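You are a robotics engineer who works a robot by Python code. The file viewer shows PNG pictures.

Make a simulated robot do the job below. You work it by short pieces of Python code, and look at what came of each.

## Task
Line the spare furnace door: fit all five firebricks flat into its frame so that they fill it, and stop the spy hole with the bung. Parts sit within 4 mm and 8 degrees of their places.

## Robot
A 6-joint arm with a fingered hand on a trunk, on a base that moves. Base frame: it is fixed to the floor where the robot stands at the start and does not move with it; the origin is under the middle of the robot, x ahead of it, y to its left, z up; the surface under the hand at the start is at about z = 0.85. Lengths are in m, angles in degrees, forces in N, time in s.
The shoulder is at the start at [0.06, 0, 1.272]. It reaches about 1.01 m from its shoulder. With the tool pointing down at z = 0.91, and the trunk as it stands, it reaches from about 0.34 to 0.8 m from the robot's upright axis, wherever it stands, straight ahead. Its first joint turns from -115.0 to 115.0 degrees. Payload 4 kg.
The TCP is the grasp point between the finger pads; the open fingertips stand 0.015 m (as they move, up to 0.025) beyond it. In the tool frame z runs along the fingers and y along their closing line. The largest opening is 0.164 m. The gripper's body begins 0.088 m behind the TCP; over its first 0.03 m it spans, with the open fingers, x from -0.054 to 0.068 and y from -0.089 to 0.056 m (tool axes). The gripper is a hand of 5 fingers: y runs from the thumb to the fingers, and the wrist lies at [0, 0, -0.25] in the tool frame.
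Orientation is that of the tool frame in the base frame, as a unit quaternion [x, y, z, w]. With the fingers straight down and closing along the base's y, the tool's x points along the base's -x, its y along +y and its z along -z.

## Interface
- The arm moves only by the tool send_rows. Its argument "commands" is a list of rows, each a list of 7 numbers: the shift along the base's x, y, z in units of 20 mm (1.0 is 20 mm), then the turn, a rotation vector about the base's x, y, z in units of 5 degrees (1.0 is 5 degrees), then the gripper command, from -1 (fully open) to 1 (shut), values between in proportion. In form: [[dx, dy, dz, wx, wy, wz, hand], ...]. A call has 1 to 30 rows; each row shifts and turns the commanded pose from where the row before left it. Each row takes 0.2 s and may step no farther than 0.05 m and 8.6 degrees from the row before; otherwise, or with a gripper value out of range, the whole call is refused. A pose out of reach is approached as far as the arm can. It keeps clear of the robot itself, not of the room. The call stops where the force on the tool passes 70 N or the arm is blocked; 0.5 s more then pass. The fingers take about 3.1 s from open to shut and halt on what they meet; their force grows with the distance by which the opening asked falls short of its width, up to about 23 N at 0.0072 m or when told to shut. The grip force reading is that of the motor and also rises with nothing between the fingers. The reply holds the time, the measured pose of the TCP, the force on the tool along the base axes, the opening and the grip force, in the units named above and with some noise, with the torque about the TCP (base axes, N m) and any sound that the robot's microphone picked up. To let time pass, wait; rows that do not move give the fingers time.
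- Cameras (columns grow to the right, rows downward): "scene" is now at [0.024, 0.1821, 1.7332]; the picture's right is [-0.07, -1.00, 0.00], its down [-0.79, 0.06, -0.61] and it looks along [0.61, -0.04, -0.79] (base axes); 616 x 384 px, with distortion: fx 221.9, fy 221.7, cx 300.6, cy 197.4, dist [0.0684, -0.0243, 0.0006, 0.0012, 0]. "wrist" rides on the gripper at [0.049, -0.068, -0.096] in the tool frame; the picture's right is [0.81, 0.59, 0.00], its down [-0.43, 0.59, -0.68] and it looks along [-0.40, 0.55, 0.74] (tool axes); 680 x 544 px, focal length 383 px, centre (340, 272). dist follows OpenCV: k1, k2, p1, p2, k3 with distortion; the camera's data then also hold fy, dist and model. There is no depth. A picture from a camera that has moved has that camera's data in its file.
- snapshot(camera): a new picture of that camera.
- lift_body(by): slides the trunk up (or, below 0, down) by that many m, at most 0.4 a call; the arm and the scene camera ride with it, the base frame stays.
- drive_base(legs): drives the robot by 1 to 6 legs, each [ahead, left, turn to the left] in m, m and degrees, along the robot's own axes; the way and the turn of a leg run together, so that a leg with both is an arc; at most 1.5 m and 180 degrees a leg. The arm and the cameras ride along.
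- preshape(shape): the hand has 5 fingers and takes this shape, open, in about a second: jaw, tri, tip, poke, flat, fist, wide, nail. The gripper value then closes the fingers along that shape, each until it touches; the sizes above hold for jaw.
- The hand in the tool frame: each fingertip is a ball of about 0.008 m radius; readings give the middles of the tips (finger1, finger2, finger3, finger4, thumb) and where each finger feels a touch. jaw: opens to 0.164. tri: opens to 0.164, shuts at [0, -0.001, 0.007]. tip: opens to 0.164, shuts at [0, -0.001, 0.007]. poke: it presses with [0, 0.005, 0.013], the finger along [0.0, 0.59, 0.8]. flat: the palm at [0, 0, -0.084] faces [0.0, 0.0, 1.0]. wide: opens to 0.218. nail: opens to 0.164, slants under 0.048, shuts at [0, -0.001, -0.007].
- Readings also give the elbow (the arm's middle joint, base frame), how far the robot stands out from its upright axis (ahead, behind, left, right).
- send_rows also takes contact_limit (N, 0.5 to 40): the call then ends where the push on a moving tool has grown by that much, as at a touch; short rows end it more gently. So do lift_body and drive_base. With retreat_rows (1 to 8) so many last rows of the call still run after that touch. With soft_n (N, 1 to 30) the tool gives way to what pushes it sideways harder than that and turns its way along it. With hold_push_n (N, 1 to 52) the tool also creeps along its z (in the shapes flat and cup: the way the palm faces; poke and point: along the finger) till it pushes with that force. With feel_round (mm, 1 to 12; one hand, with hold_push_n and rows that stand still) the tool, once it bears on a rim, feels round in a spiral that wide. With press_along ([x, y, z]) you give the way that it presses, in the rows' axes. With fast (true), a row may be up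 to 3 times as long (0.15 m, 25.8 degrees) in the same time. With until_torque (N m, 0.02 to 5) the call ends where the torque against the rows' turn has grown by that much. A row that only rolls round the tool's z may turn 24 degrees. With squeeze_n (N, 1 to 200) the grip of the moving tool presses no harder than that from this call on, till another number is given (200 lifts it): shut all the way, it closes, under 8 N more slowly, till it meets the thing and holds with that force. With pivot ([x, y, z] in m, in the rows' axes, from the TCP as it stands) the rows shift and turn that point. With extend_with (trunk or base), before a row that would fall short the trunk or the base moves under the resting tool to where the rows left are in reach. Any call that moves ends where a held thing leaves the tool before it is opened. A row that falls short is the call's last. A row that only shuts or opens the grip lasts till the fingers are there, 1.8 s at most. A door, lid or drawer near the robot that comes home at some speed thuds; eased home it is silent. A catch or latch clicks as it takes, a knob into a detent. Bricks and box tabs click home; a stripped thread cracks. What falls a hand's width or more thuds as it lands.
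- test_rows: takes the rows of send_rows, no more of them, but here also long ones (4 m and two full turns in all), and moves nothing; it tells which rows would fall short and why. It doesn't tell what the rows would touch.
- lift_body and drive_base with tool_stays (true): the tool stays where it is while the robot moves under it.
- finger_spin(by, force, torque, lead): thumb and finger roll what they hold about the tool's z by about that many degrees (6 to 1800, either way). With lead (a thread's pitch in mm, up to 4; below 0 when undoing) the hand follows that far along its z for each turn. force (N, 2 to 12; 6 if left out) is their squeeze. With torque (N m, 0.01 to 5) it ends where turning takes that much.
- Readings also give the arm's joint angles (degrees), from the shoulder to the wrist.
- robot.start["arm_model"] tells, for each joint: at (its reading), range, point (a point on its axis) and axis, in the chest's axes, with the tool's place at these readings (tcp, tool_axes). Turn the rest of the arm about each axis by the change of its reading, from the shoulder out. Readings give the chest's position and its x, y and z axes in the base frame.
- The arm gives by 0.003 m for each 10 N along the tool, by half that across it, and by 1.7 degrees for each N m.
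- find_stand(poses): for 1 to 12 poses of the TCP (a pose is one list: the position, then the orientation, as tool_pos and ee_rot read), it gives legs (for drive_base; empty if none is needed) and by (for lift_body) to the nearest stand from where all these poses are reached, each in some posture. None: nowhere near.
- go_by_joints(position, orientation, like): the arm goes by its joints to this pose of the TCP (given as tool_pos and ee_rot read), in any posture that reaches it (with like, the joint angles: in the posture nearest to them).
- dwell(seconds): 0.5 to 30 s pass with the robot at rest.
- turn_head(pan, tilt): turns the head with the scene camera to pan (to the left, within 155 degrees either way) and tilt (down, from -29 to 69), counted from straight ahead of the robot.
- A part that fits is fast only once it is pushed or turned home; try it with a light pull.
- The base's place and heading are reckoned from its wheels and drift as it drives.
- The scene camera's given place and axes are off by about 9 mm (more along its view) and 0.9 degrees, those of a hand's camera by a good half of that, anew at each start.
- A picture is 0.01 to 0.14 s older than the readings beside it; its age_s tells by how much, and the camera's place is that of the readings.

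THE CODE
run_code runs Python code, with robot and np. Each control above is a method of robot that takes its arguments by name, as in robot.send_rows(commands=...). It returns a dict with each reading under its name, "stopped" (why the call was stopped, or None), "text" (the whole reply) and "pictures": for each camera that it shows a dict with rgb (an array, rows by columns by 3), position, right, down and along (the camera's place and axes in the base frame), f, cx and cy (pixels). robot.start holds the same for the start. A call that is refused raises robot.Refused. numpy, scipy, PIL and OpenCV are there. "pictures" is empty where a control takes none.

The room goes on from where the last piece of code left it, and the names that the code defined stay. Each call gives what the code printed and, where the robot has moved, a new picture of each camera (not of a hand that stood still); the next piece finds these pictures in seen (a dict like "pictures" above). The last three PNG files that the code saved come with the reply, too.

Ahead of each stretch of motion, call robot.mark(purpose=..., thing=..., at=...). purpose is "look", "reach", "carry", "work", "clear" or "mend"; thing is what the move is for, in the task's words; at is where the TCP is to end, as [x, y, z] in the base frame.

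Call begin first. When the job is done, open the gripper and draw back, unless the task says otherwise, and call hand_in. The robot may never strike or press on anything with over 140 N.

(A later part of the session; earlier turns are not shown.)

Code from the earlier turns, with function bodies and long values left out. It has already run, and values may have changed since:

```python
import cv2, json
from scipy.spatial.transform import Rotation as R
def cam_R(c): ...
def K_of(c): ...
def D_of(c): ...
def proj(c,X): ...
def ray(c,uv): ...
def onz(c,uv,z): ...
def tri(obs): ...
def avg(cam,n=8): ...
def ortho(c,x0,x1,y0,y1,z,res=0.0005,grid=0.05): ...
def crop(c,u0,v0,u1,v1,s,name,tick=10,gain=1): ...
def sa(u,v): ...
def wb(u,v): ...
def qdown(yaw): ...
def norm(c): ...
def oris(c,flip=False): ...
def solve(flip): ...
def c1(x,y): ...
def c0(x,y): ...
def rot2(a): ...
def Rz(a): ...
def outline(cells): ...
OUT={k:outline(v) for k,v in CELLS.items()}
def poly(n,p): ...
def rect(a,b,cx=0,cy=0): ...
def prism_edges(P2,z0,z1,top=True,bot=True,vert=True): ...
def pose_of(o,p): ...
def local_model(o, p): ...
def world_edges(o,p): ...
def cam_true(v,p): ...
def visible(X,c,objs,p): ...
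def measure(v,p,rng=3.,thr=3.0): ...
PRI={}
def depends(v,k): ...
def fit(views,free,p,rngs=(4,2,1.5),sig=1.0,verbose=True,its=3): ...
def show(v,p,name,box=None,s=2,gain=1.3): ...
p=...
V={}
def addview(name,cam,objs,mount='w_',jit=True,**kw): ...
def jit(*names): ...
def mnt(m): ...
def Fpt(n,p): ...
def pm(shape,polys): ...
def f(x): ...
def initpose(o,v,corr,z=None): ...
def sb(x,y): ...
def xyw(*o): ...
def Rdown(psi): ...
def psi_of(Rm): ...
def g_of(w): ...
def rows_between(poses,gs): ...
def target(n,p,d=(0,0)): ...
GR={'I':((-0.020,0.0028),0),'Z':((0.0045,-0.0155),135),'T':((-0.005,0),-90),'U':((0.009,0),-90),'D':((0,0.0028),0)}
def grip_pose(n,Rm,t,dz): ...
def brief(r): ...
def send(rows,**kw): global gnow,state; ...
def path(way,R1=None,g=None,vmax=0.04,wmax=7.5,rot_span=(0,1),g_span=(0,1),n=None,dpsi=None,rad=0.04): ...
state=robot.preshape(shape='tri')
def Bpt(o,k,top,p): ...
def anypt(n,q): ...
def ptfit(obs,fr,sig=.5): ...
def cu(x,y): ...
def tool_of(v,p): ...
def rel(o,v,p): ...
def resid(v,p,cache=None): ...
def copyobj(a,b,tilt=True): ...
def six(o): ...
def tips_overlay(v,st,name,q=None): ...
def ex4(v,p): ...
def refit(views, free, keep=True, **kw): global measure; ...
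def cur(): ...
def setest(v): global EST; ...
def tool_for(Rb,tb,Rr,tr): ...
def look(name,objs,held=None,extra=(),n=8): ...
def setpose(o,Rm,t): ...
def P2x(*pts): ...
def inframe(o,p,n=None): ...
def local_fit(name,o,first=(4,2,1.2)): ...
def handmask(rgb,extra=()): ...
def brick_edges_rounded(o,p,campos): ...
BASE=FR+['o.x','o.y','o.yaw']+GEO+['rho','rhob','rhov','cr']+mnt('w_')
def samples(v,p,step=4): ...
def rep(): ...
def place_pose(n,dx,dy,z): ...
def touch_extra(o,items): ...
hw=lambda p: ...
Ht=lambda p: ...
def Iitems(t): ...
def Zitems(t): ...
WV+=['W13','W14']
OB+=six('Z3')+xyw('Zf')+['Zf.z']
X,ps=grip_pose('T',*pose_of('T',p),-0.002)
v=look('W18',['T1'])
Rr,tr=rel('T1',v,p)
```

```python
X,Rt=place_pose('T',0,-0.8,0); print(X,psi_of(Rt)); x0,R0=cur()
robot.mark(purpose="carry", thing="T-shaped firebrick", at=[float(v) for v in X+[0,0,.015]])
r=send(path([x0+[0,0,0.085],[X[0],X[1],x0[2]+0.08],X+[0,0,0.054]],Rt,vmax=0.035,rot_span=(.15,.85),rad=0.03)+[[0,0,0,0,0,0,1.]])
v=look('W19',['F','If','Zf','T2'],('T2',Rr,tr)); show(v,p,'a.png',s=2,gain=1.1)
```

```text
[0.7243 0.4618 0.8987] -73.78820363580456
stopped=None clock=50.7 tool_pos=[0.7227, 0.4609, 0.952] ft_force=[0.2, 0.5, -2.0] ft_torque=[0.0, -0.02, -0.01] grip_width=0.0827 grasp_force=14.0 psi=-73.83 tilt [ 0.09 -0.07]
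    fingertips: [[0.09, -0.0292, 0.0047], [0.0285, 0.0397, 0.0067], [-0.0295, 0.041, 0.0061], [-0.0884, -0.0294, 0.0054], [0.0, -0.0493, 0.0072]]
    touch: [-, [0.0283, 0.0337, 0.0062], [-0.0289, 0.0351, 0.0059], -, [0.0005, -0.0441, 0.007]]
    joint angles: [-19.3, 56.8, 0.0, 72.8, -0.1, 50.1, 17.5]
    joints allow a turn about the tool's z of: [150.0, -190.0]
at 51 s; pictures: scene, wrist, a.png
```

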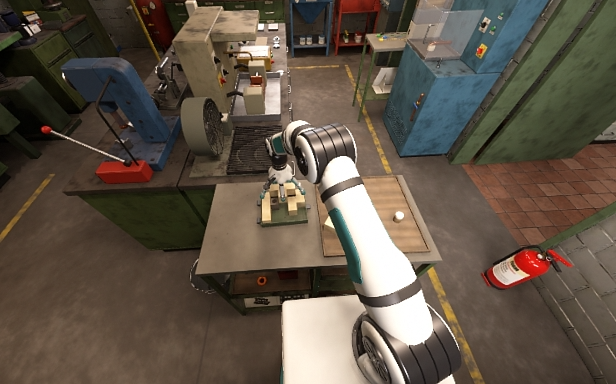

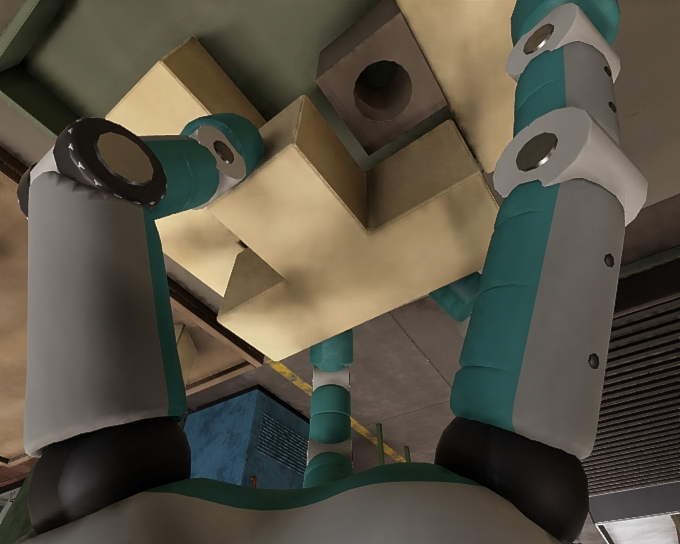

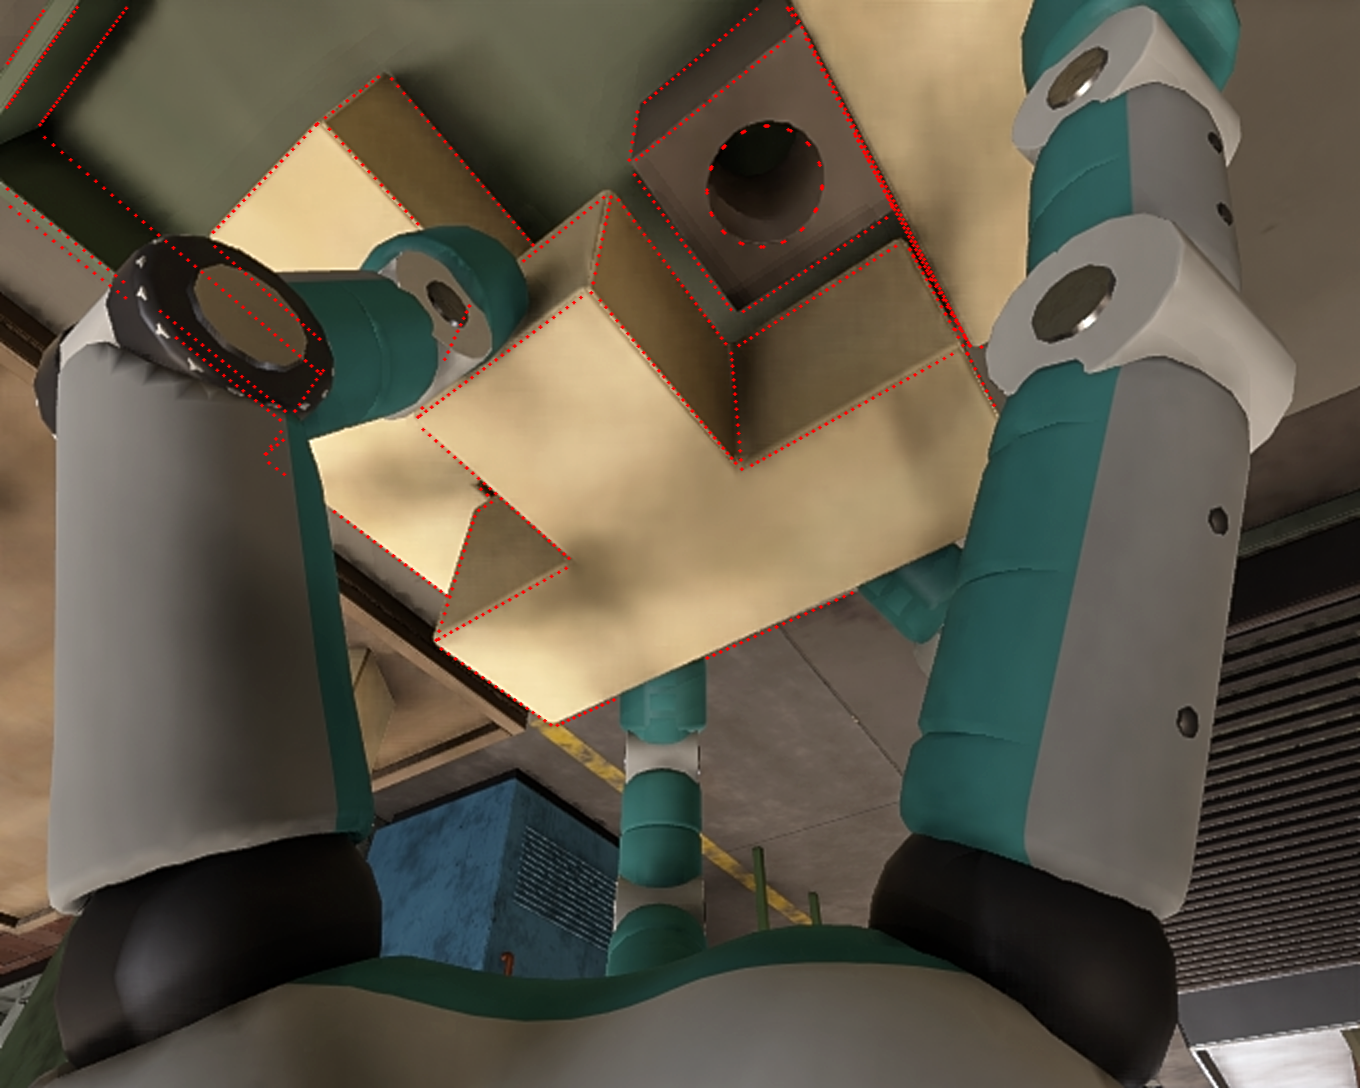

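```python
KN2=[P2x((980,350),(1010,280),(1080,225),(1160,208),(1210,270),(1295,370),(1250,450),(1100,380),(1000,400)),P2x((30,380),(130,245),(200,228),(290,265),(340,350),(320,470),(250,480),(100,420)),P2x((370,250),(430,245),(500,340),(400,425)),P2x((1010,140),(1060,50),(1150,0),(1245,130))]
v['mask']=handmask(v['cam']['rgb'],KN2)
v['objs']=['F','Zf','T2']; v['occ']=['If']
Rr,tr=local_fit('W19','T2')
v['objs']=['F','Zf','T2','If']; v['occ']=[]; v['meas']=measure(v,p,2)
WV+=['W15','W16','W18','W19']; OB+=xyw('T')+six('T1')+six('T2')
V['W18']['extra']=lambda v,p:[(p['T1.z']-p['ztray'])/.0002*.5]
refit([V[n] for n in WV],BASE+OB+jit(*WV),rngs=(1.5,),sig=.5,verbose=False)
print({k:round(float(p[k]),4) for k in BASE}); print('If',inframe('If',p),'Zf',inframe('Zf',p),'T2',inframe('T2',p))
for n in WV[-5:]: print(n,np.round([p[k]*(1000 if '.t' in k else 1) for k in jit(n)],2), np.median(np.abs(resid(V[n],p))).round(3))
def segd(P,Q):
    best=9
    for k in range(len(Q)):
        a,b=Q[k],Q[(k+1)%len(Q)]; t=np.clip(((P-a)@(b-a))/((b-a)@(b-a)),0,1); best=min(best,np.linalg.norm(P-a-t[:,None]*(b-a),axis=1).min())
    return best
def inside(P,Q): return any(cv2.pointPolygonTest((Q*1e4).astype(np.float32),(float(x*1e4),float(y*1e4)),False)>0 for x,y in P)
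def poly_in_frame(o,p):
    Rf,tf=pose_of('F',p); Rm,t=pose_of(o,p); P=np.c_[poly(o[0],p),np.zeros(len(poly(o[0],p)))]; return ((P@Rm.T+t-tf)@Rf)[:,:2]
def clearance(n,dx,dy,dyaw,others):
    P=poly(n,p)@rot2(dyaw).T+OUT[n][2]*p['pitch']+[dx/1000,dy/1000]; out={}
    out['wall']=min(p['Fa']/2-np.abs(P[:,0]).max(),p['Fb']/2-np.abs(P[:,1]).max())
    for o,Q in [('spy',rect(p['Ss'],p['Ss'],p['Sx'],p['Sy']))]+[(o,poly_in_frame(o,p)) for o in others]:
        dd=min(segd(P,Q),segd(Q,P)); out[o]=-dd if (inside(P,Q) or inside(Q,P)) else dd
    return {k:round(float(x*1000),2) for k,x in out.items()}
def best_spot(n,others):
    L=[(min(clearance(n,dx,dy,a,others).values())-.02*np.hypot(dx,dy)-.05*abs(a),dx,dy,a) for dx in np.arange(-1,1.01,.25) for dy in np.arange(-2,1.01,.25) for a in (-.3,0,.3)]
    b=max(L); print('best',b,clearance(n,*b[1:],others)); return b[1:]
best_spot('T',['If','Zf'])
show(v,p,'a.png',(0,0,540,380),3,1.2)
```

```text
W19.tx=0.0010(0.0001)  W19.ty=-0.0005(0.0002)  W19.tz=0.0006(0.0002)  W19.rx=0.1111(0.0616)  W19.ry=0.1615(0.0493)  W19.rz=-0.0526(0.0302)  T2.x=0.7283(0.0001)  T2.y=0.4627(0.0001)  T2.z=0.9110(0.0001)  T2.yaw=16.1428(0.0604)  T2.rx=-0.1569(0.0982)  T2.ry=1.0771(0.1187)
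W19 n=564 med=0.19
T2 vs place (mm,deg) (array([-1.34, -1.41, 54.74]), array([ 0.15,  1.08, -0.09]))
top centre in tool [ 0.0006  0.0049 -0.002 ] [1.018  0.0234 0.0493]
{'F.x': 0.6811, 'F.y': 0.4506, 'F.z': 0.8564, 'F.yaw': 16.2458, 'Fa': 0.161, 'Fb': 0.2008, 'Fh': 0.0232, 'Ffl': 0.0056, 'Ss': 0.0383, 'Sx': 0.02, 'Sy': 0.0399, 'Sh': 0.0445, 'Ft': 0.0036, 'Sr': 0.0116, 'o.x': 0.0003, 'o.y': 0.0017, 'o.yaw': -0.0692, 'pitch': 0.04, 'gap': 0.0008, 'H': 0.0447, 'ztray': 0.8596, 'rho': 0.0023, 'rhob': 0.001, 'rhov': 0.0015, 'cr': 0.0015, 'w_tx': 0.0033, 'w_ty': 0.0003, 'w_tz': -0.0152, 'w_rx': -0.3174, 'w_ry': -0.0584, 'w_rz': 0.2018}
If (array([-0.32, -1.35,  0.01]), array([0.  , 0.  , 0.43])) Zf (array([-0.07, -1.01,  0.01]), array([0.  , 0.  , 0.03])) T2 (array([-1.27, -1.4 , 54.82]), array([ 0.22,  0.72, -0.09]))
W14 [-0.03 -0.   -1.01  0.01 -0.02 -0.02] 0.122
W15 [ 0.04  0.61  0.72  0.02 -0.03  0.03] 0.051
W16 [-0.04 -0.61 -0.05 -0.01 -0.03 -0.03] 0.11
W18 [-0.   -0.    0.09 -0.   -0.   -0.  ] 0.093
W19 [ 0.67 -0.36  0.4   0.06  0.12 -0.01] 0.175
best (np.float64(1.4493844718719118), np.float64(-0.25), np.float64(-1.0), 0) {'wall': 1.63, 'spy': 1.47, 'If': 1.62, 'Zf': 1.49}
at 51 s; pictures: a.png
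```

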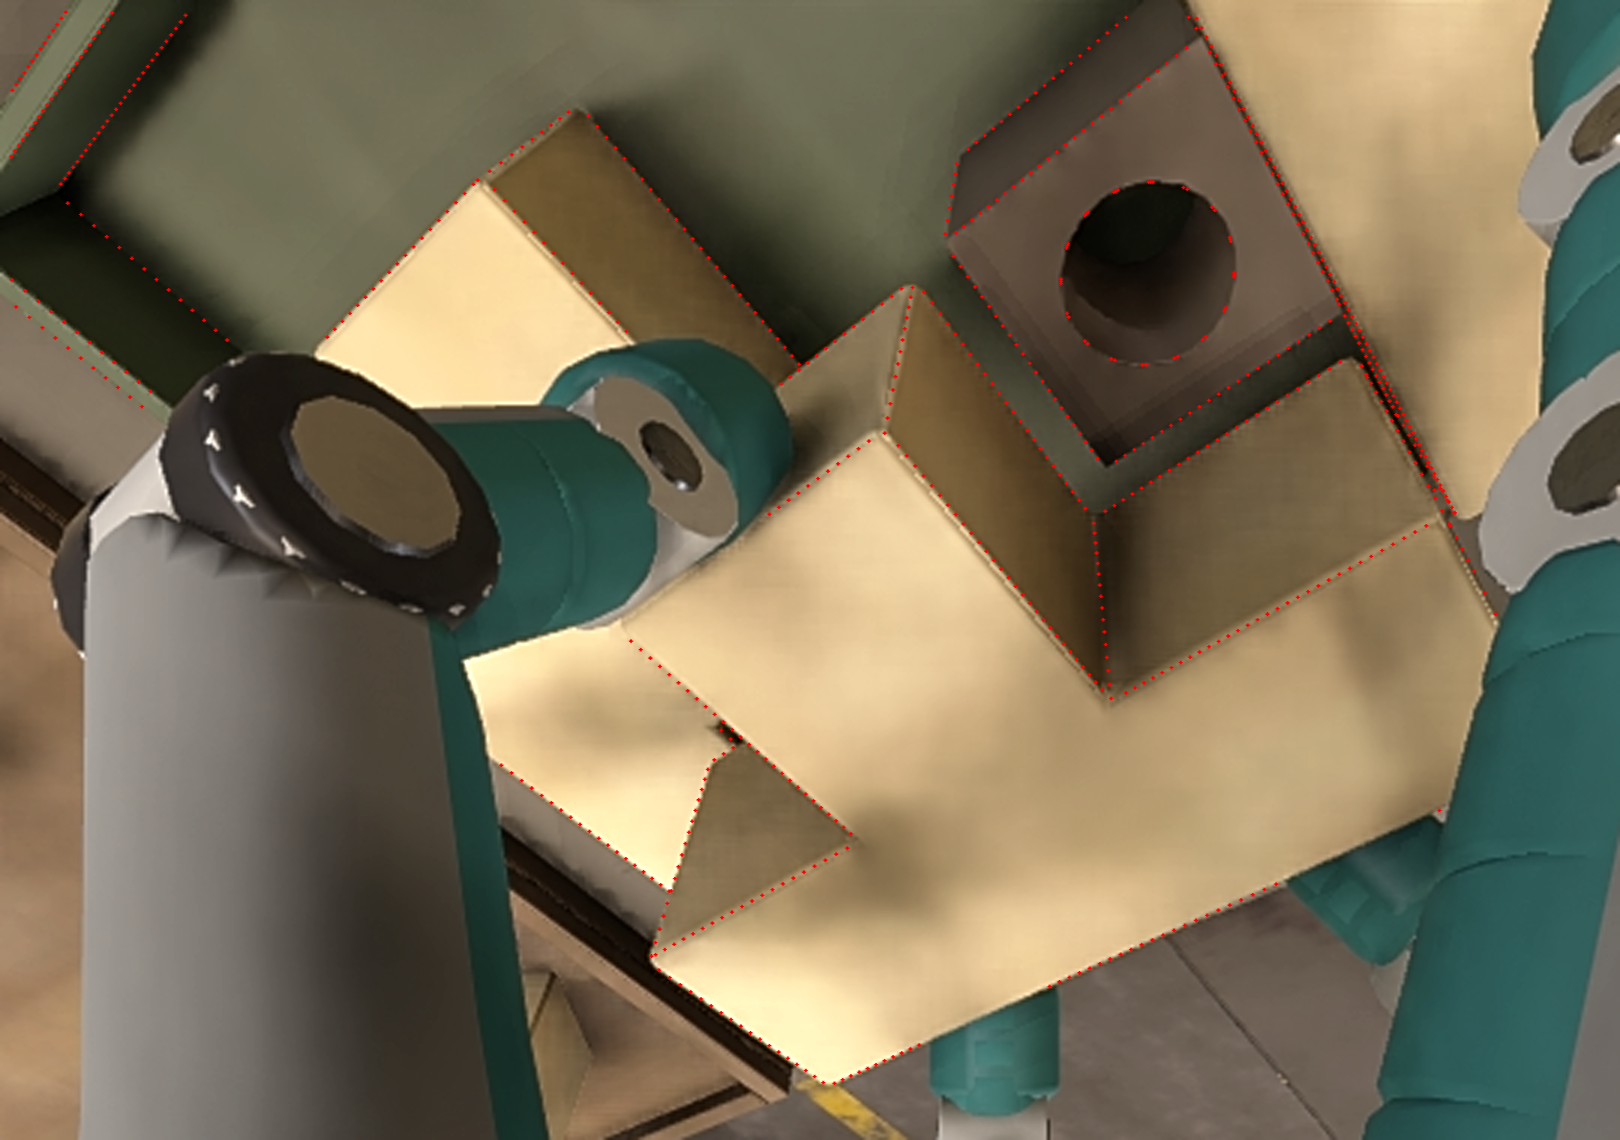

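```python
setest('W19'); Rr,tr=rel('T2',V['W19'],p); x0,R0=cur()
poses=[(x0,R0)]+[place_pose('T',-.1,-1.0,z) for z in (51,46,41,35,29,24,19,15)]
r=send(rows_between(poses,[1.]*8),contact_limit=3.0)
v=look('W20',['F','Zf','T3'],('T3',Rr,tr),KN2); v['occ']=['If']
Rr,tr=local_fit('W20','T3')
show(v,p,'a.png',(0,0,540,380),3,1.2)
```

```text
stopped=None clock=52.8 tool_pos=[0.7217, 0.4619, 0.9136] ft_force=[-0.3, -0.6, -0.2] ft_torque=[-0.02, 0.1, 0.0] grip_width=0.0828 grasp_force=14.3 psi=-73.74 tilt [0.64 0.09]
    fingertips: [[0.09, -0.0292, 0.0047], [0.0302, 0.0389, 0.0055], [-0.0282, 0.0385, 0.0063], [-0.0884, -0.0294, 0.0054], [0.0, -0.0493, 0.0072]]
    touch: [[0.0901, -0.0292, 0.0124], [0.0304, 0.0341, 0.0056], [-0.0289, 0.0342, 0.0058], [-0.089, -0.0285, 0.0121], [-0.0003, -0.0451, 0.0072]]
    joint angles: [-19.4, 60.9, 0.0, 71.6, -0.2, 46.9, 17.7]
    joints allow a turn about the tool's z of: [150.0, -190.0]
W20.tx=-0.0002(0.0001)  W20.ty=0.0007(0.0002)  W20.tz=0.0011(0.0002)  W20.rx=-0.2678(0.0710)  W20.ry=-0.1353(0.0726)  W20.rz=-0.1663(0.0397)  T3.x=0.7282(0.0001)  T3.y=0.4643(0.0001)  T3.z=0.8716(0.0001)  T3.yaw=16.3414(0.0724)  T3.rx=0.1628(0.1249)  T3.ry=-0.6078(0.1078)
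W20 n=326 med=0.12
T3 vs place (mm,deg) (array([-0.91,  0.05, 15.28]), array([-0.01, -0.63,  0.1 ]))
top centre in tool [ 0.0004  0.0041 -0.0023] [-0.1596  0.3089 -0.2005]
at 53 s; pictures: scene, wrist, a.png
```

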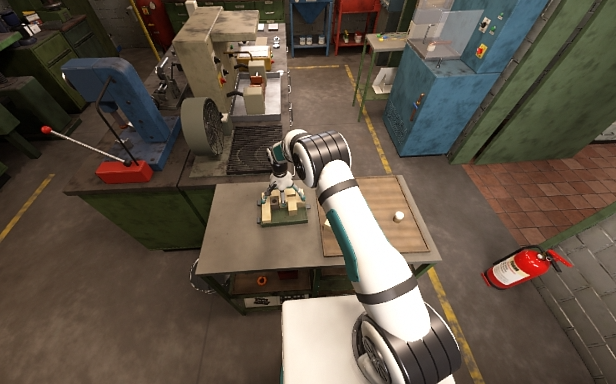

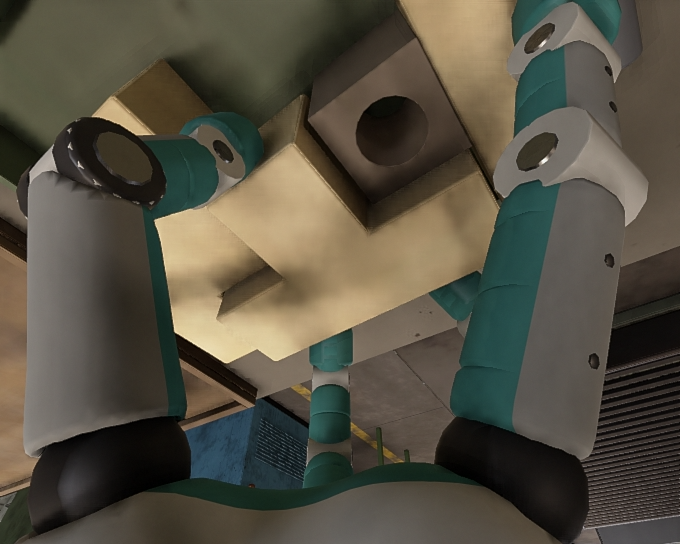

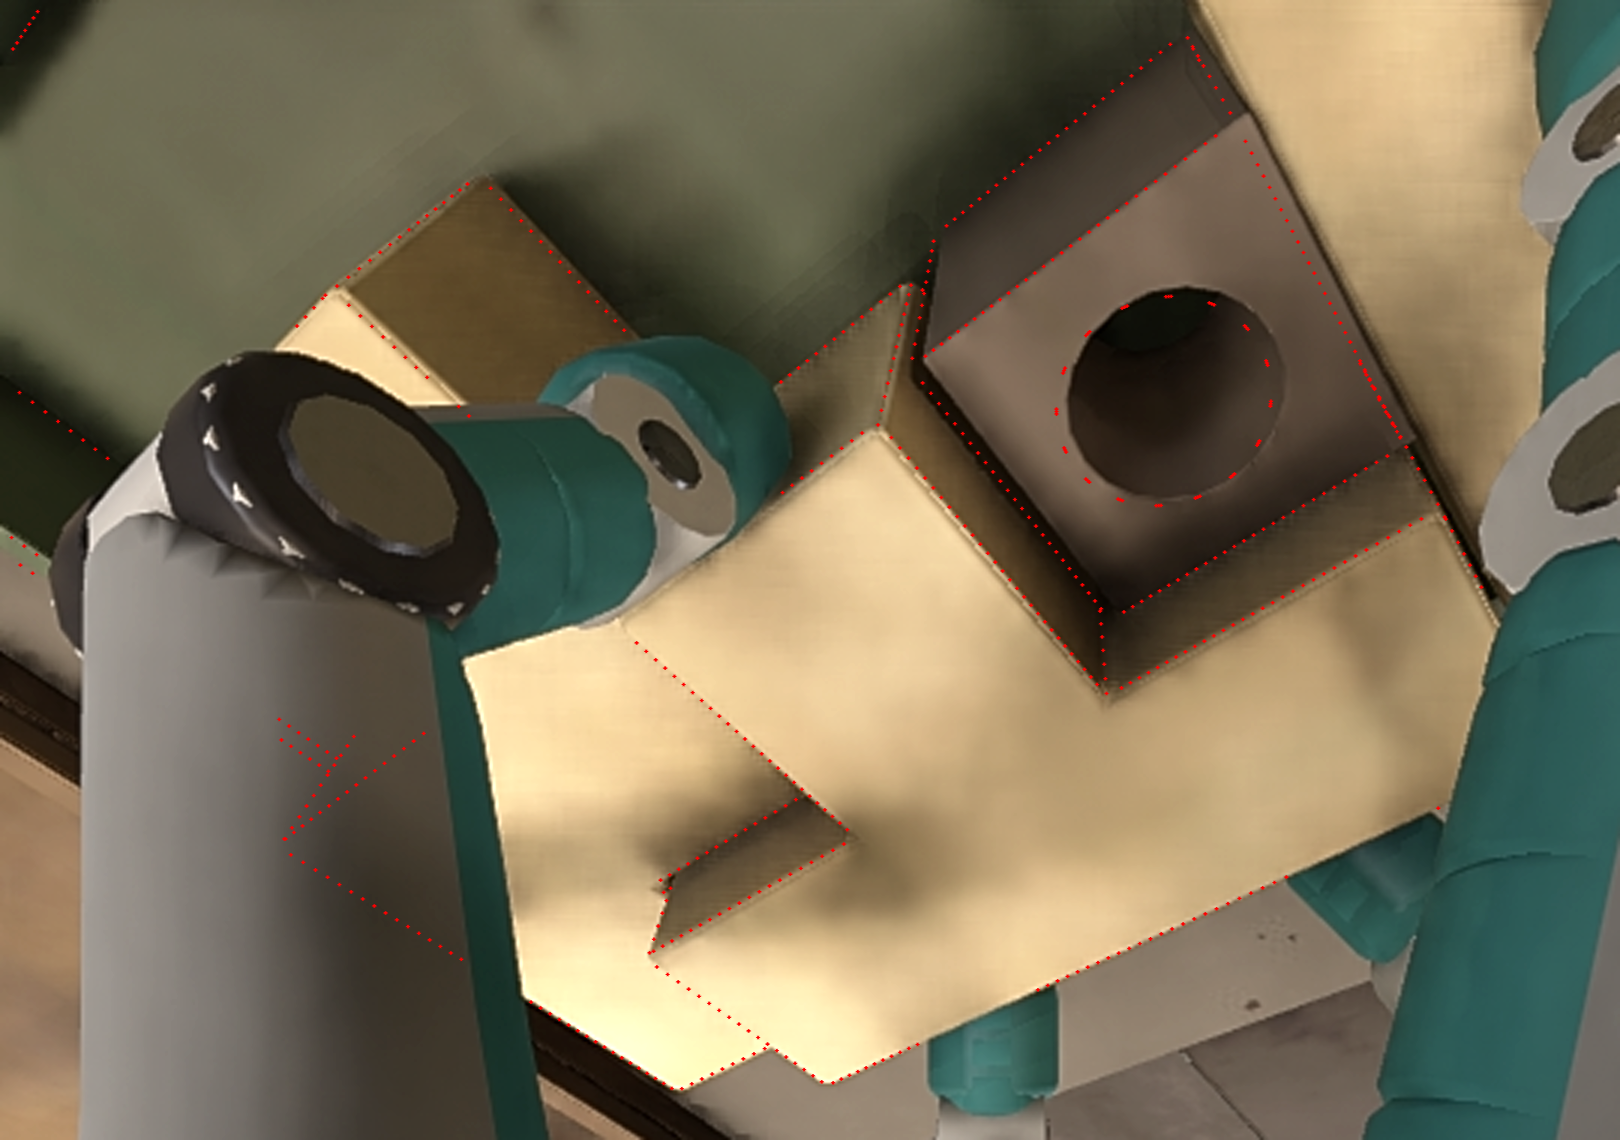

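```python
x0,R0=cur(); robot.mark(purpose="clear", thing="T-shaped firebrick", at=[float(v) for v in x0+[0,0,.08]])
r=send([[0,0,0.04,0,0,0,g_of(0.090)],[0,0,0,0,0,0,g_of(0.100)]])
setpose('Tf',*target('T',p,(0,-0.001))); del p['Tf.rx'],p['Tf.ry']
v=look('W21',['F','Zf','Tf','If']); show(v,p,'a.png',(0,0,540,380),3,1.2)
```

```text
stopped=None clock=54.7 tool_pos=[0.7218, 0.462, 0.9141] ft_force=[-0.3, 0.0, 0.0] ft_torque=[-0.05, -0.01, 0.01] grip_width=0.0992 grasp_force=0.0 psi=-73.74 tilt [0.73 0.02]
    fingertips: [[0.1118, -0.0369, -0.0104], [0.0343, 0.0466, 0.0064], [-0.0344, 0.0477, 0.0068], [-0.112, -0.0366, -0.0103], [0.0, -0.0578, 0.0068]]
    joint angles: [-19.4, 60.8, 0.0, 71.6, -0.4, 46.9, 17.9]
    joints allow a turn about the tool's z of: [150.0, -190.0]
at 55 s; pictures: scene, wrist, a.png
```

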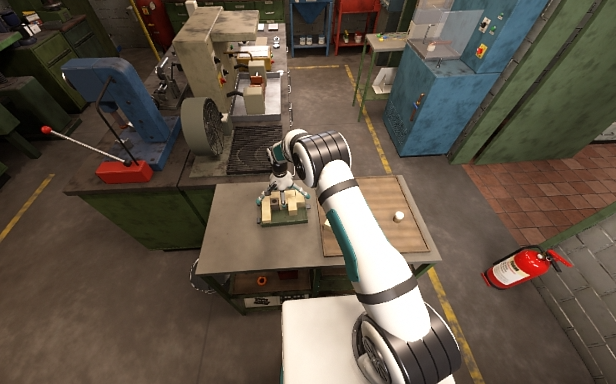

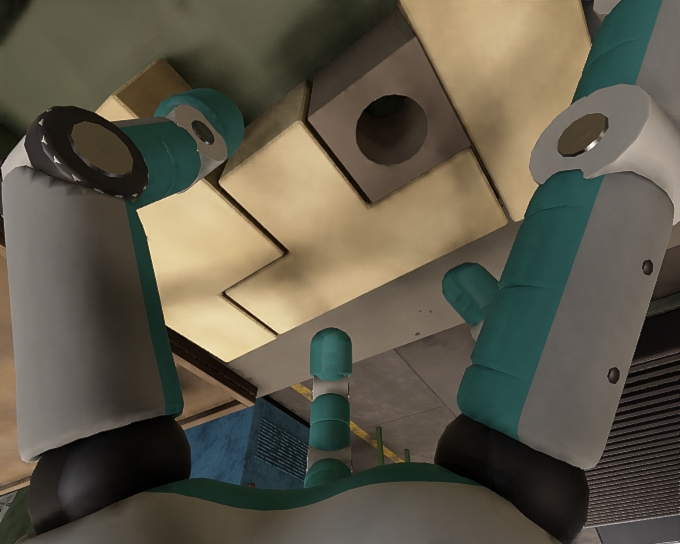

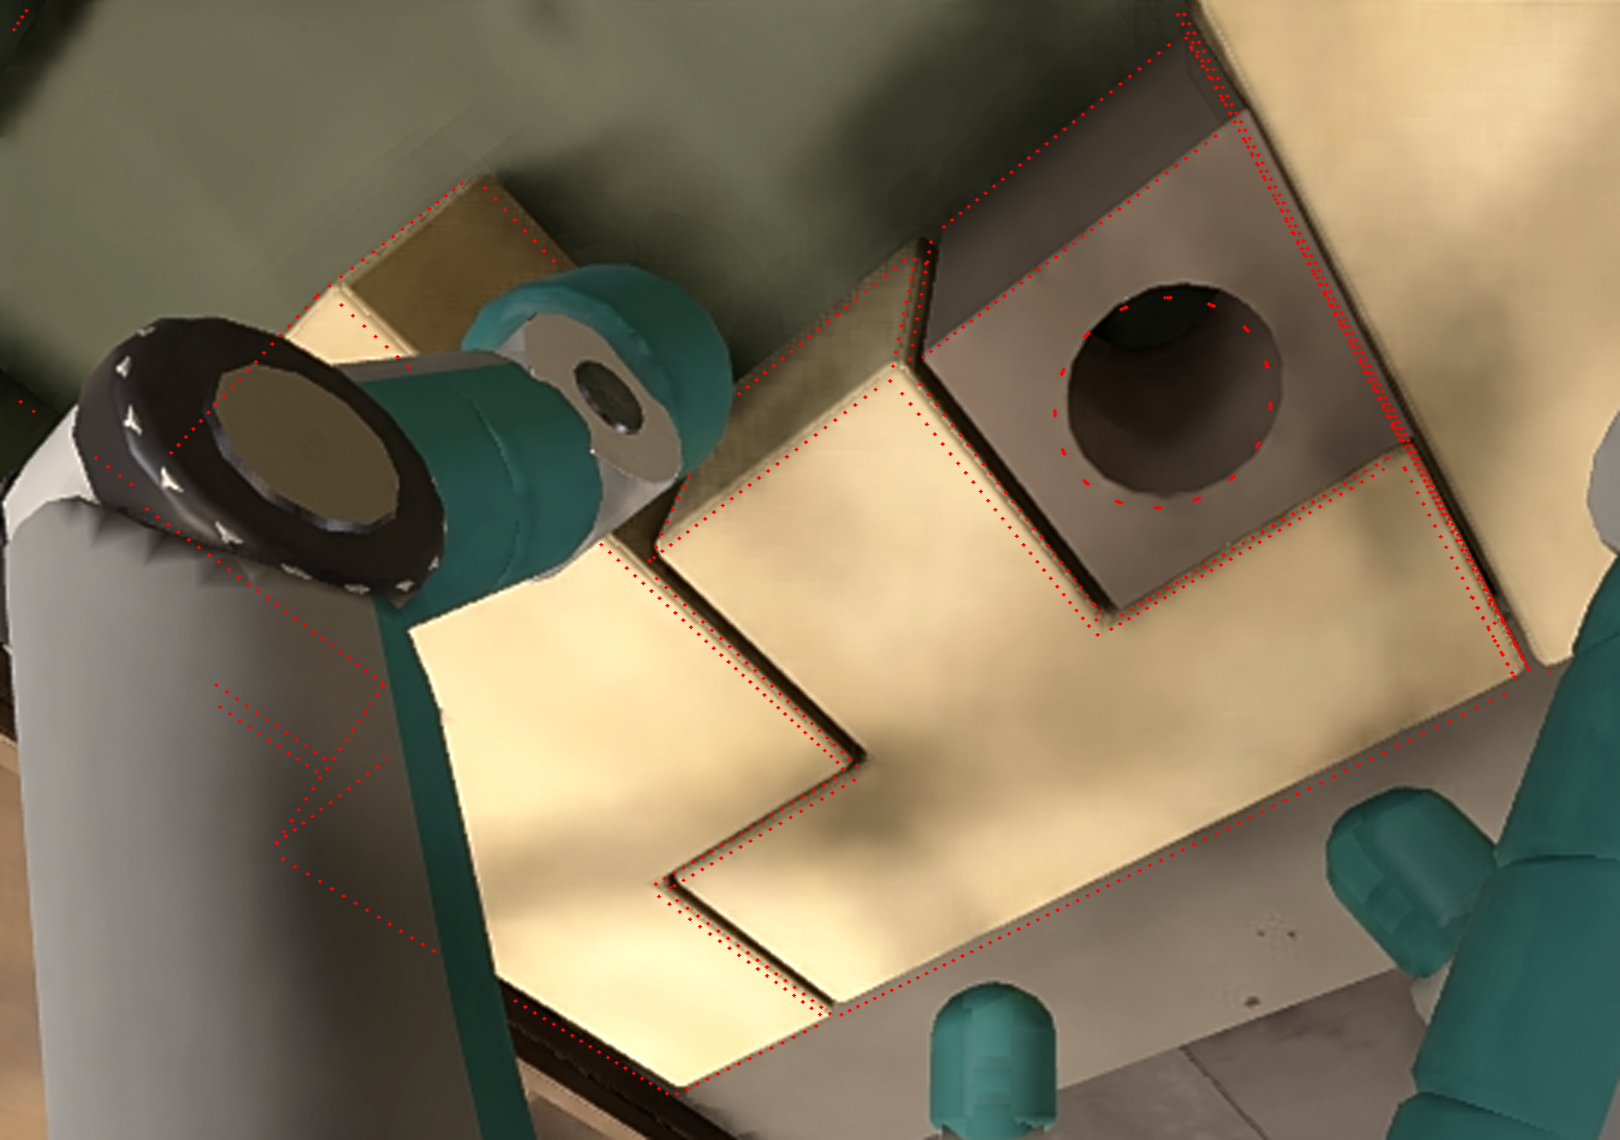

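```python
def c3(x,y): return np.array([x/3-.5,y/3-.5])
KN3=[P2x((0,340),(90,215),(200,225),(300,320),(270,410),(300,560),(330,840),(20,900)),P2x((300,240),(370,195),(460,290),(380,390),(270,420)),P2x((1055,330),(1130,185),(1270,165),(1360,370),(1100,380))]
v['mask']=handmask(v['cam']['rgb'],KN3)
for a in 'xyz': PRI['W21.t'+a]=(0,.0015)
ptfit([('W21',('st',-1,-1),c3(924,360)),('W21',('st',-1,1),c3(1248,108)),('W21',('st',1,-1),c3(1117,609)),('W21',('st',1,1),c3(1412,438))],jit('W21'))
v['objs']=['F']; v['occ']=['If','Zf','Tf']; fit([v],jit('W21'),p,rngs=(1.5,1.2),sig=.5,verbose=2)
copyobj('If','Ig',False); copyobj('Zf','Zg',False)
v['objs']=['F','Zg','Tf','Ig']; v['occ']=[]
PRI['Ig.x']=(p['If.x'],.0003); 
fit([v],xyw('Zg','Tf','Ig'),p,rngs=(3,2,1.5),sig=.5)
fit([v],xyw('Zg','Tf','Ig')+jit('W21'),p,rngs=(1.5,),sig=.5,verbose=2)
for o in ('Ig','Zg','Tf'): print(o,inframe(o,p))
setest('W21'); show(v,p,'a.png',(0,0,600,380),2,1.2)
best_spot('U',['Ig','Zg','Tf'])
```

```text
{'W21.tx': -0.0, 'W21.ty': -0.0014, 'W21.tz': 0.0019, 'W21.rx': -0.0041, 'W21.ry': -0.0133, 'W21.rz': 0.009} 2.0
W21.tx=0.0002(0.0001)  W21.ty=-0.0013(0.0002)  W21.tz=0.0018(0.0001)  W21.rx=-0.0350(0.0656)  W21.ry=0.0196(0.0650)  W21.rz=-0.0381(0.0532)
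W21 n=200 med=0.16
Zg.x=0.7176(0.0001)  Zg.y=0.3972(0.0000)  Zg.yaw=16.2287(0.0664)  Tf.x=0.7285(0.0000)  Tf.y=0.4636(0.0000)  Tf.yaw=16.2213(0.0456)  Ig.x=0.6590(0.0003)  Ig.y=0.5261(0.0001)  Ig.yaw=16.6914(0.0462)
W21 n=722 med=0.16
Zg.x=0.7175(0.0001)  Zg.y=0.3974(0.0001)  Zg.yaw=16.3056(0.0812)  Tf.x=0.7283(0.0000)  Tf.y=0.4636(0.0001)  Tf.yaw=16.1682(0.0709)  Ig.x=0.6590(0.0002)  Ig.y=0.5260(0.0001)  Ig.yaw=16.7198(0.0719)  W21.tx=0.0004(0.0001)  W21.ty=-0.0014(0.0001)  W21.tz=0.0013(0.0001)  W21.rx=-0.0171(0.0330)  W21.ry=0.0119(0.0415)  W21.rz=-0.0294(0.0556)
W21 n=731 med=0.10
Ig (array([-0.19, -1.3 ,  0.01]), array([0.  , 0.  , 0.47]))
Zg (array([ 0.02, -1.2 ,  0.01]), array([0.  , 0.  , 0.06]))
Tf (array([-1.07, -0.68,  0.  ]), array([ 0.  ,  0.  , -0.08]))
best (np.float64(0.768819660112501), np.float64(-0.25), np.float64(-0.5), 0) {'wall': 0.78, 'spy': 2.85, 'Ig': 40.19, 'Zg': 0.9, 'Tf': 0.83}
at 55 s; pictures: a.png
```

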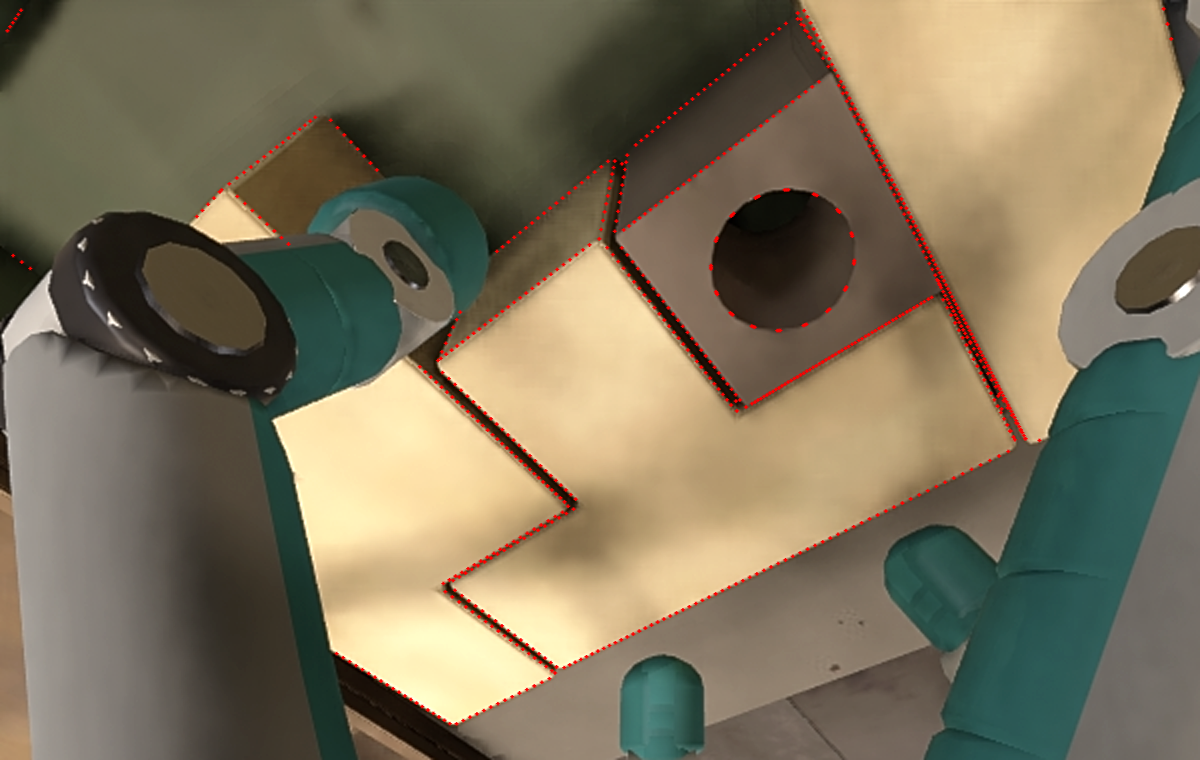

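```python
GR['U']=((0.004,0),-90)
X,ps=grip_pose('U',*pose_of('U',p),-0.002); x0,R0=cur(); dps=(ps-psi_of(R0))%360-360; print(X,ps,dps)
robot.mark(purpose="reach", thing="U-shaped firebrick", at=[float(v) for v in X])
r=send(path([x0+[0,0,0.07],X+[0,0,0.085]],Rdown(ps),dpsi=dps,g=g_of(0.122),rot_span=(.06,1.0),g_span=(.3,.8),rad=0.05,wmax=8.4))
v=look('W22',['U']); show(v,p,'a.png',s=2,gain=1)
```

```text
[0.6487 0.1977 0.9023] 160.08321192245302 -126.17375066846205
stopped=None clock=58.8 tool_pos=[0.6477, 0.1971, 0.986] ft_force=[-0.5, 1.2, 0.6] ft_torque=[0.02, -0.02, -0.01] grip_width=0.1204 grasp_force=0.0 psi=159.97 tilt [-0.53 -0.37]
    fingertips: [[0.1119, -0.0374, -0.0119], [0.039, 0.055, 0.0067], [-0.0396, 0.0562, 0.0073], [-0.1123, -0.0363, -0.0109], [-0.0002, -0.0692, 0.0066]]
    joint angles: [2.2, 32.2, 0.0, 113.4, -0.4, 34.7, 122.5]
    joints allow a turn about the tool's z of: [50.0, -290.0]
at 59 s; pictures: scene, wrist, a.png
```

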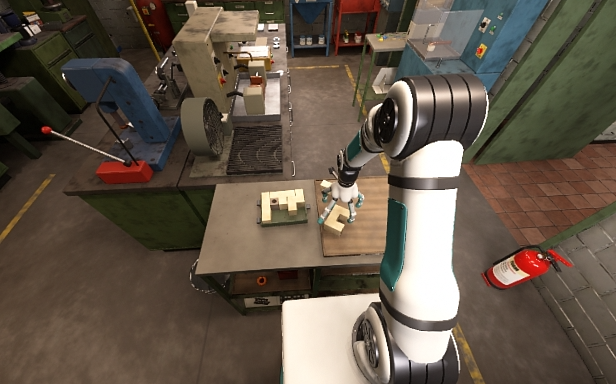

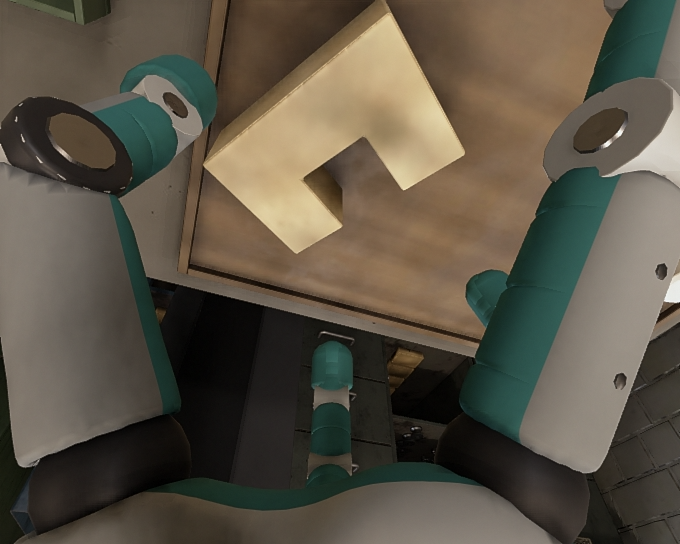

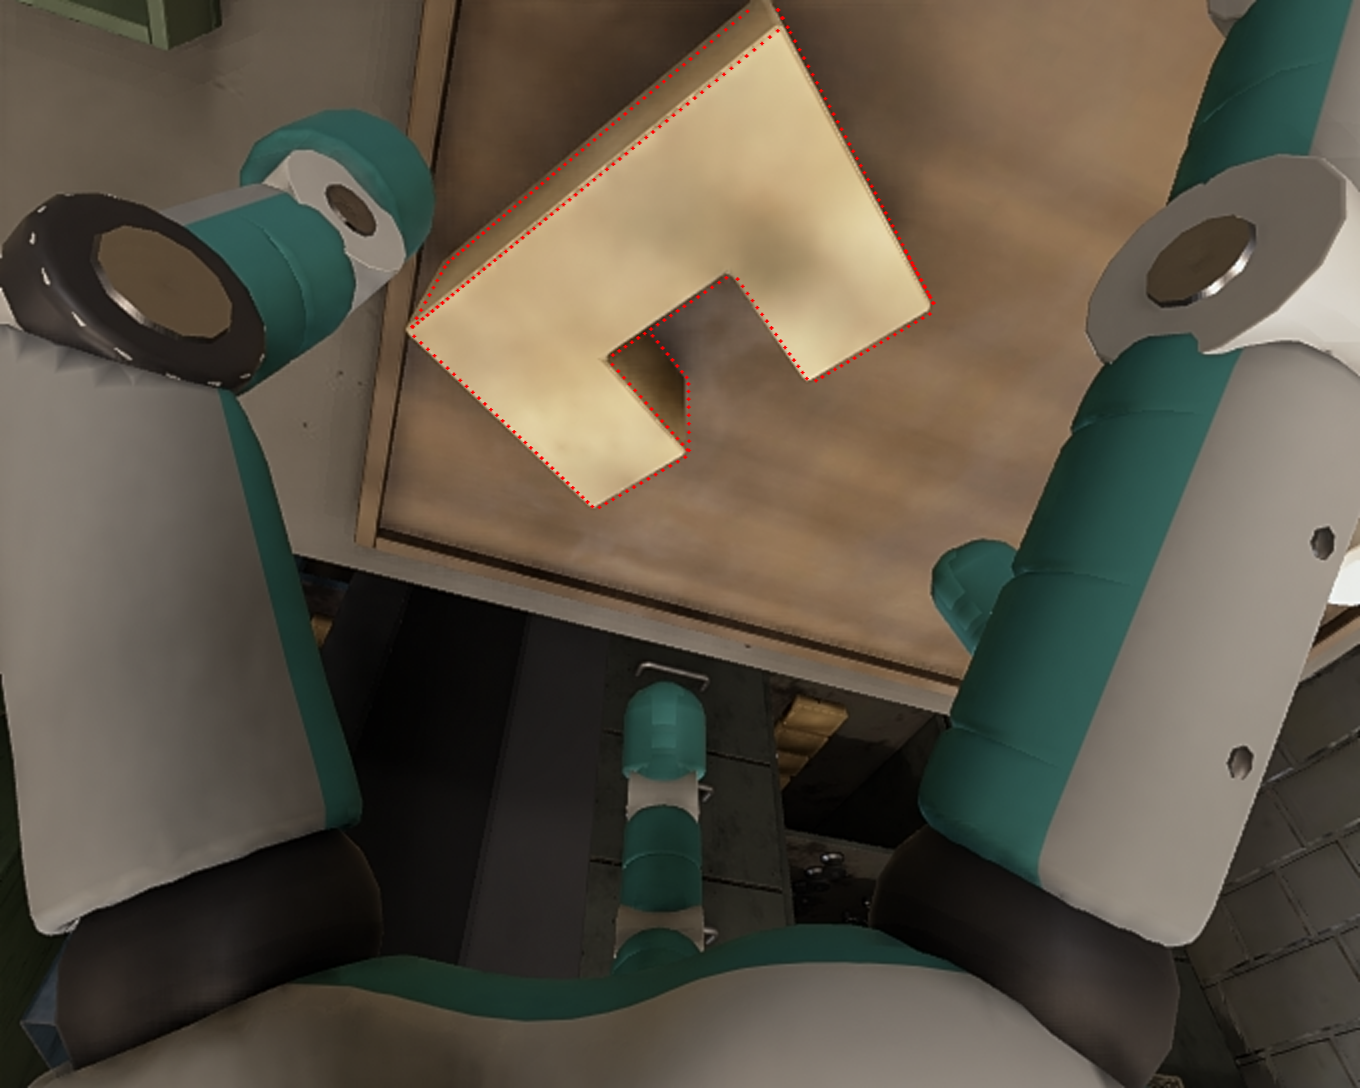

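```python
fit([v],jit('W22'),p,rngs=(3,1.5),sig=.5,verbose=2)
WV+=['W22']; refit([V[n] for n in WV],BASE+OB+jit(*WV),rngs=(1.5,),sig=.5,verbose=False); print({k:round(float(p[k]),4) for k in BASE})
setest('W22'); X,ps=grip_pose('U',*pose_of('U',p),-0.002); print(X,ps,cur()[0])
r=send(path([X+[0,0,0.035],X],Rdown(ps),g=g_of(0.118),vmax=0.02,rot_span=(0,.6)))
v=look('W23',['U']); fit([v],jit('W23'),p,rngs=(6,3,1.5),sig=.5,verbose=2); setest('W23')
Rr,tr=rel('U',v,p); e=Rr.T@(-tr)-[0,0,p['H']]; print('TCP in brick',e,R.from_matrix(Rr@Rdown(GR['U'][1])).as_rotvec(degrees=True)); show(v,p,'a.png',s=2,gain=1)
if np.abs(e-[0.004,0,-0.002]).max()<0.0018:
    r=send([[0,0,0,0,0,0,1.0],[0,0,0,0,0,0,1.0]],squeeze_n=200)
    copyobj('U','U1'); v=look('W24',['U1']); PRI['U1.rx']=(0,1);PRI['U1.ry']=(0,1)
    fit([v],six('U1'),p,rngs=(7,4,2,1.5),sig=.5,verbose=2); setest('W24'); Rr,tr=rel('U1',v,p)
    print('TCP in brick',Rr.T@(-tr)-[0,0,p['H']],R.from_matrix(Rr@Rdown(GR['U'][1])).as_rotvec(degrees=True)); show(v,p,'a.png',s=2,gain=1)
    for t in state.get('touch',[]):
        if t is not None: print(Rr.T@(np.array(t)-tr))
```

```text
W22.tx=0.0003(0.0002)  W22.ty=-0.0010(0.0002)  W22.tz=-0.0002(0.0001)  W22.rx=-0.0829(0.0502)  W22.ry=0.0159(0.0501)  W22.rz=-0.0043(0.0326)
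W22 n=330 med=0.05
{'F.x': 0.681, 'F.y': 0.4508, 'F.z': 0.8564, 'F.yaw': 16.2409, 'Fa': 0.161, 'Fb': 0.2008, 'Fh': 0.0232, 'Ffl': 0.0056, 'Ss': 0.0383, 'Sx': 0.02, 'Sy': 0.0399, 'Sh': 0.0445, 'Ft': 0.0036, 'Sr': 0.0116, 'o.x': 0.0003, 'o.y': 0.0017, 'o.yaw': -0.0669, 'pitch': 0.04, 'gap': 0.0008, 'H': 0.0447, 'ztray': 0.8596, 'rho': 0.0024, 'rhob': 0.001, 'rhov': 0.0015, 'cr': 0.0015, 'w_tx': 0.0035, 'w_ty': 0.0004, 'w_tz': -0.0152, 'w_rx': -0.3125, 'w_ry': -0.0543, 'w_rz': 0.1911}
[0.6485 0.198  0.9023] 160.08454158460003 [0.6492 0.1974 0.9872]
stopped=None clock=60.6 tool_pos=[0.6467, 0.1972, 0.9006] ft_force=[0.0, 0.2, -1.2] ft_torque=[0.01, 0.0, -0.02] grip_width=0.1206 grasp_force=0.2 psi=160.08 tilt [0.02 0.11]
    fingertips: [[0.1119, -0.0374, -0.0119], [0.0403, 0.0548, 0.0057], [-0.0397, 0.0545, 0.0064], [-0.1123, -0.0363, -0.0109], [0.0, -0.0679, 0.0068]]
    joint angles: [2.5, 43.4, 0.0, 111.2, 0.4, 25.3, 121.5]
    joints allow a turn about the tool's z of: [50.0, -290.0]
W23.tx=0.0007(0.0001)  W23.ty=0.0008(0.0001)  W23.tz=-0.0006(0.0001)  W23.rx=-0.0627(0.0354)  W23.ry=0.0347(0.0404)  W23.rz=0.0099(0.0234)
W23 n=381 med=0.07
TCP in brick [ 0.0049  0.0004 -0.0021] [-0.0453  0.1116  0.0003]
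stopped=None clock=63.5 tool_pos=[0.6465, 0.1977, 0.9005] ft_force=[0.6, -0.1, -0.2] ft_torque=[-0.01, 0.01, -0.01] grip_width=0.0829 grasp_force=23.1 psi=160.08 tilt [0.02 0.11]
    mean force: [-0.03, -0.07, 0.13]
    fingertips: [[0.0996, -0.0318, 0.0], [0.0303, 0.0445, 0.0055], [-0.0315, 0.0444, 0.0061], [-0.1012, -0.033, -0.0007], [-0.0002, -0.0446, 0.0056]]
    touch: [-, [0.0303, 0.0386, 0.0059], [-0.0308, 0.0392, 0.006], -, [0.0005, -0.0399, 0.0064]]
    joint angles: [2.4, 43.4, 0.0, 111.3, 0.4, 25.2, 121.6]
    joints allow a turn about the tool's z of: [50.0, -290.0]
U1.x=0.6494(0.0001)  U1.y=0.2022(0.0000)  U1.z=0.8604(0.0001)  U1.yaw=-109.8725(0.0341)  U1.rx=0.1100(0.0537)  U1.ry=0.0265(0.0577)
W24 n=275 med=0.07
TCP in brick [ 0.0049  0.0001 -0.0022] [ 0.0294  0.0202 -0.0135]
[0.0435 0.0304 0.0366]
[ 0.0441 -0.0307  0.0365]
[-0.035   0.0006  0.0361]
at 63 s; pictures: scene, wrist, a.png
```

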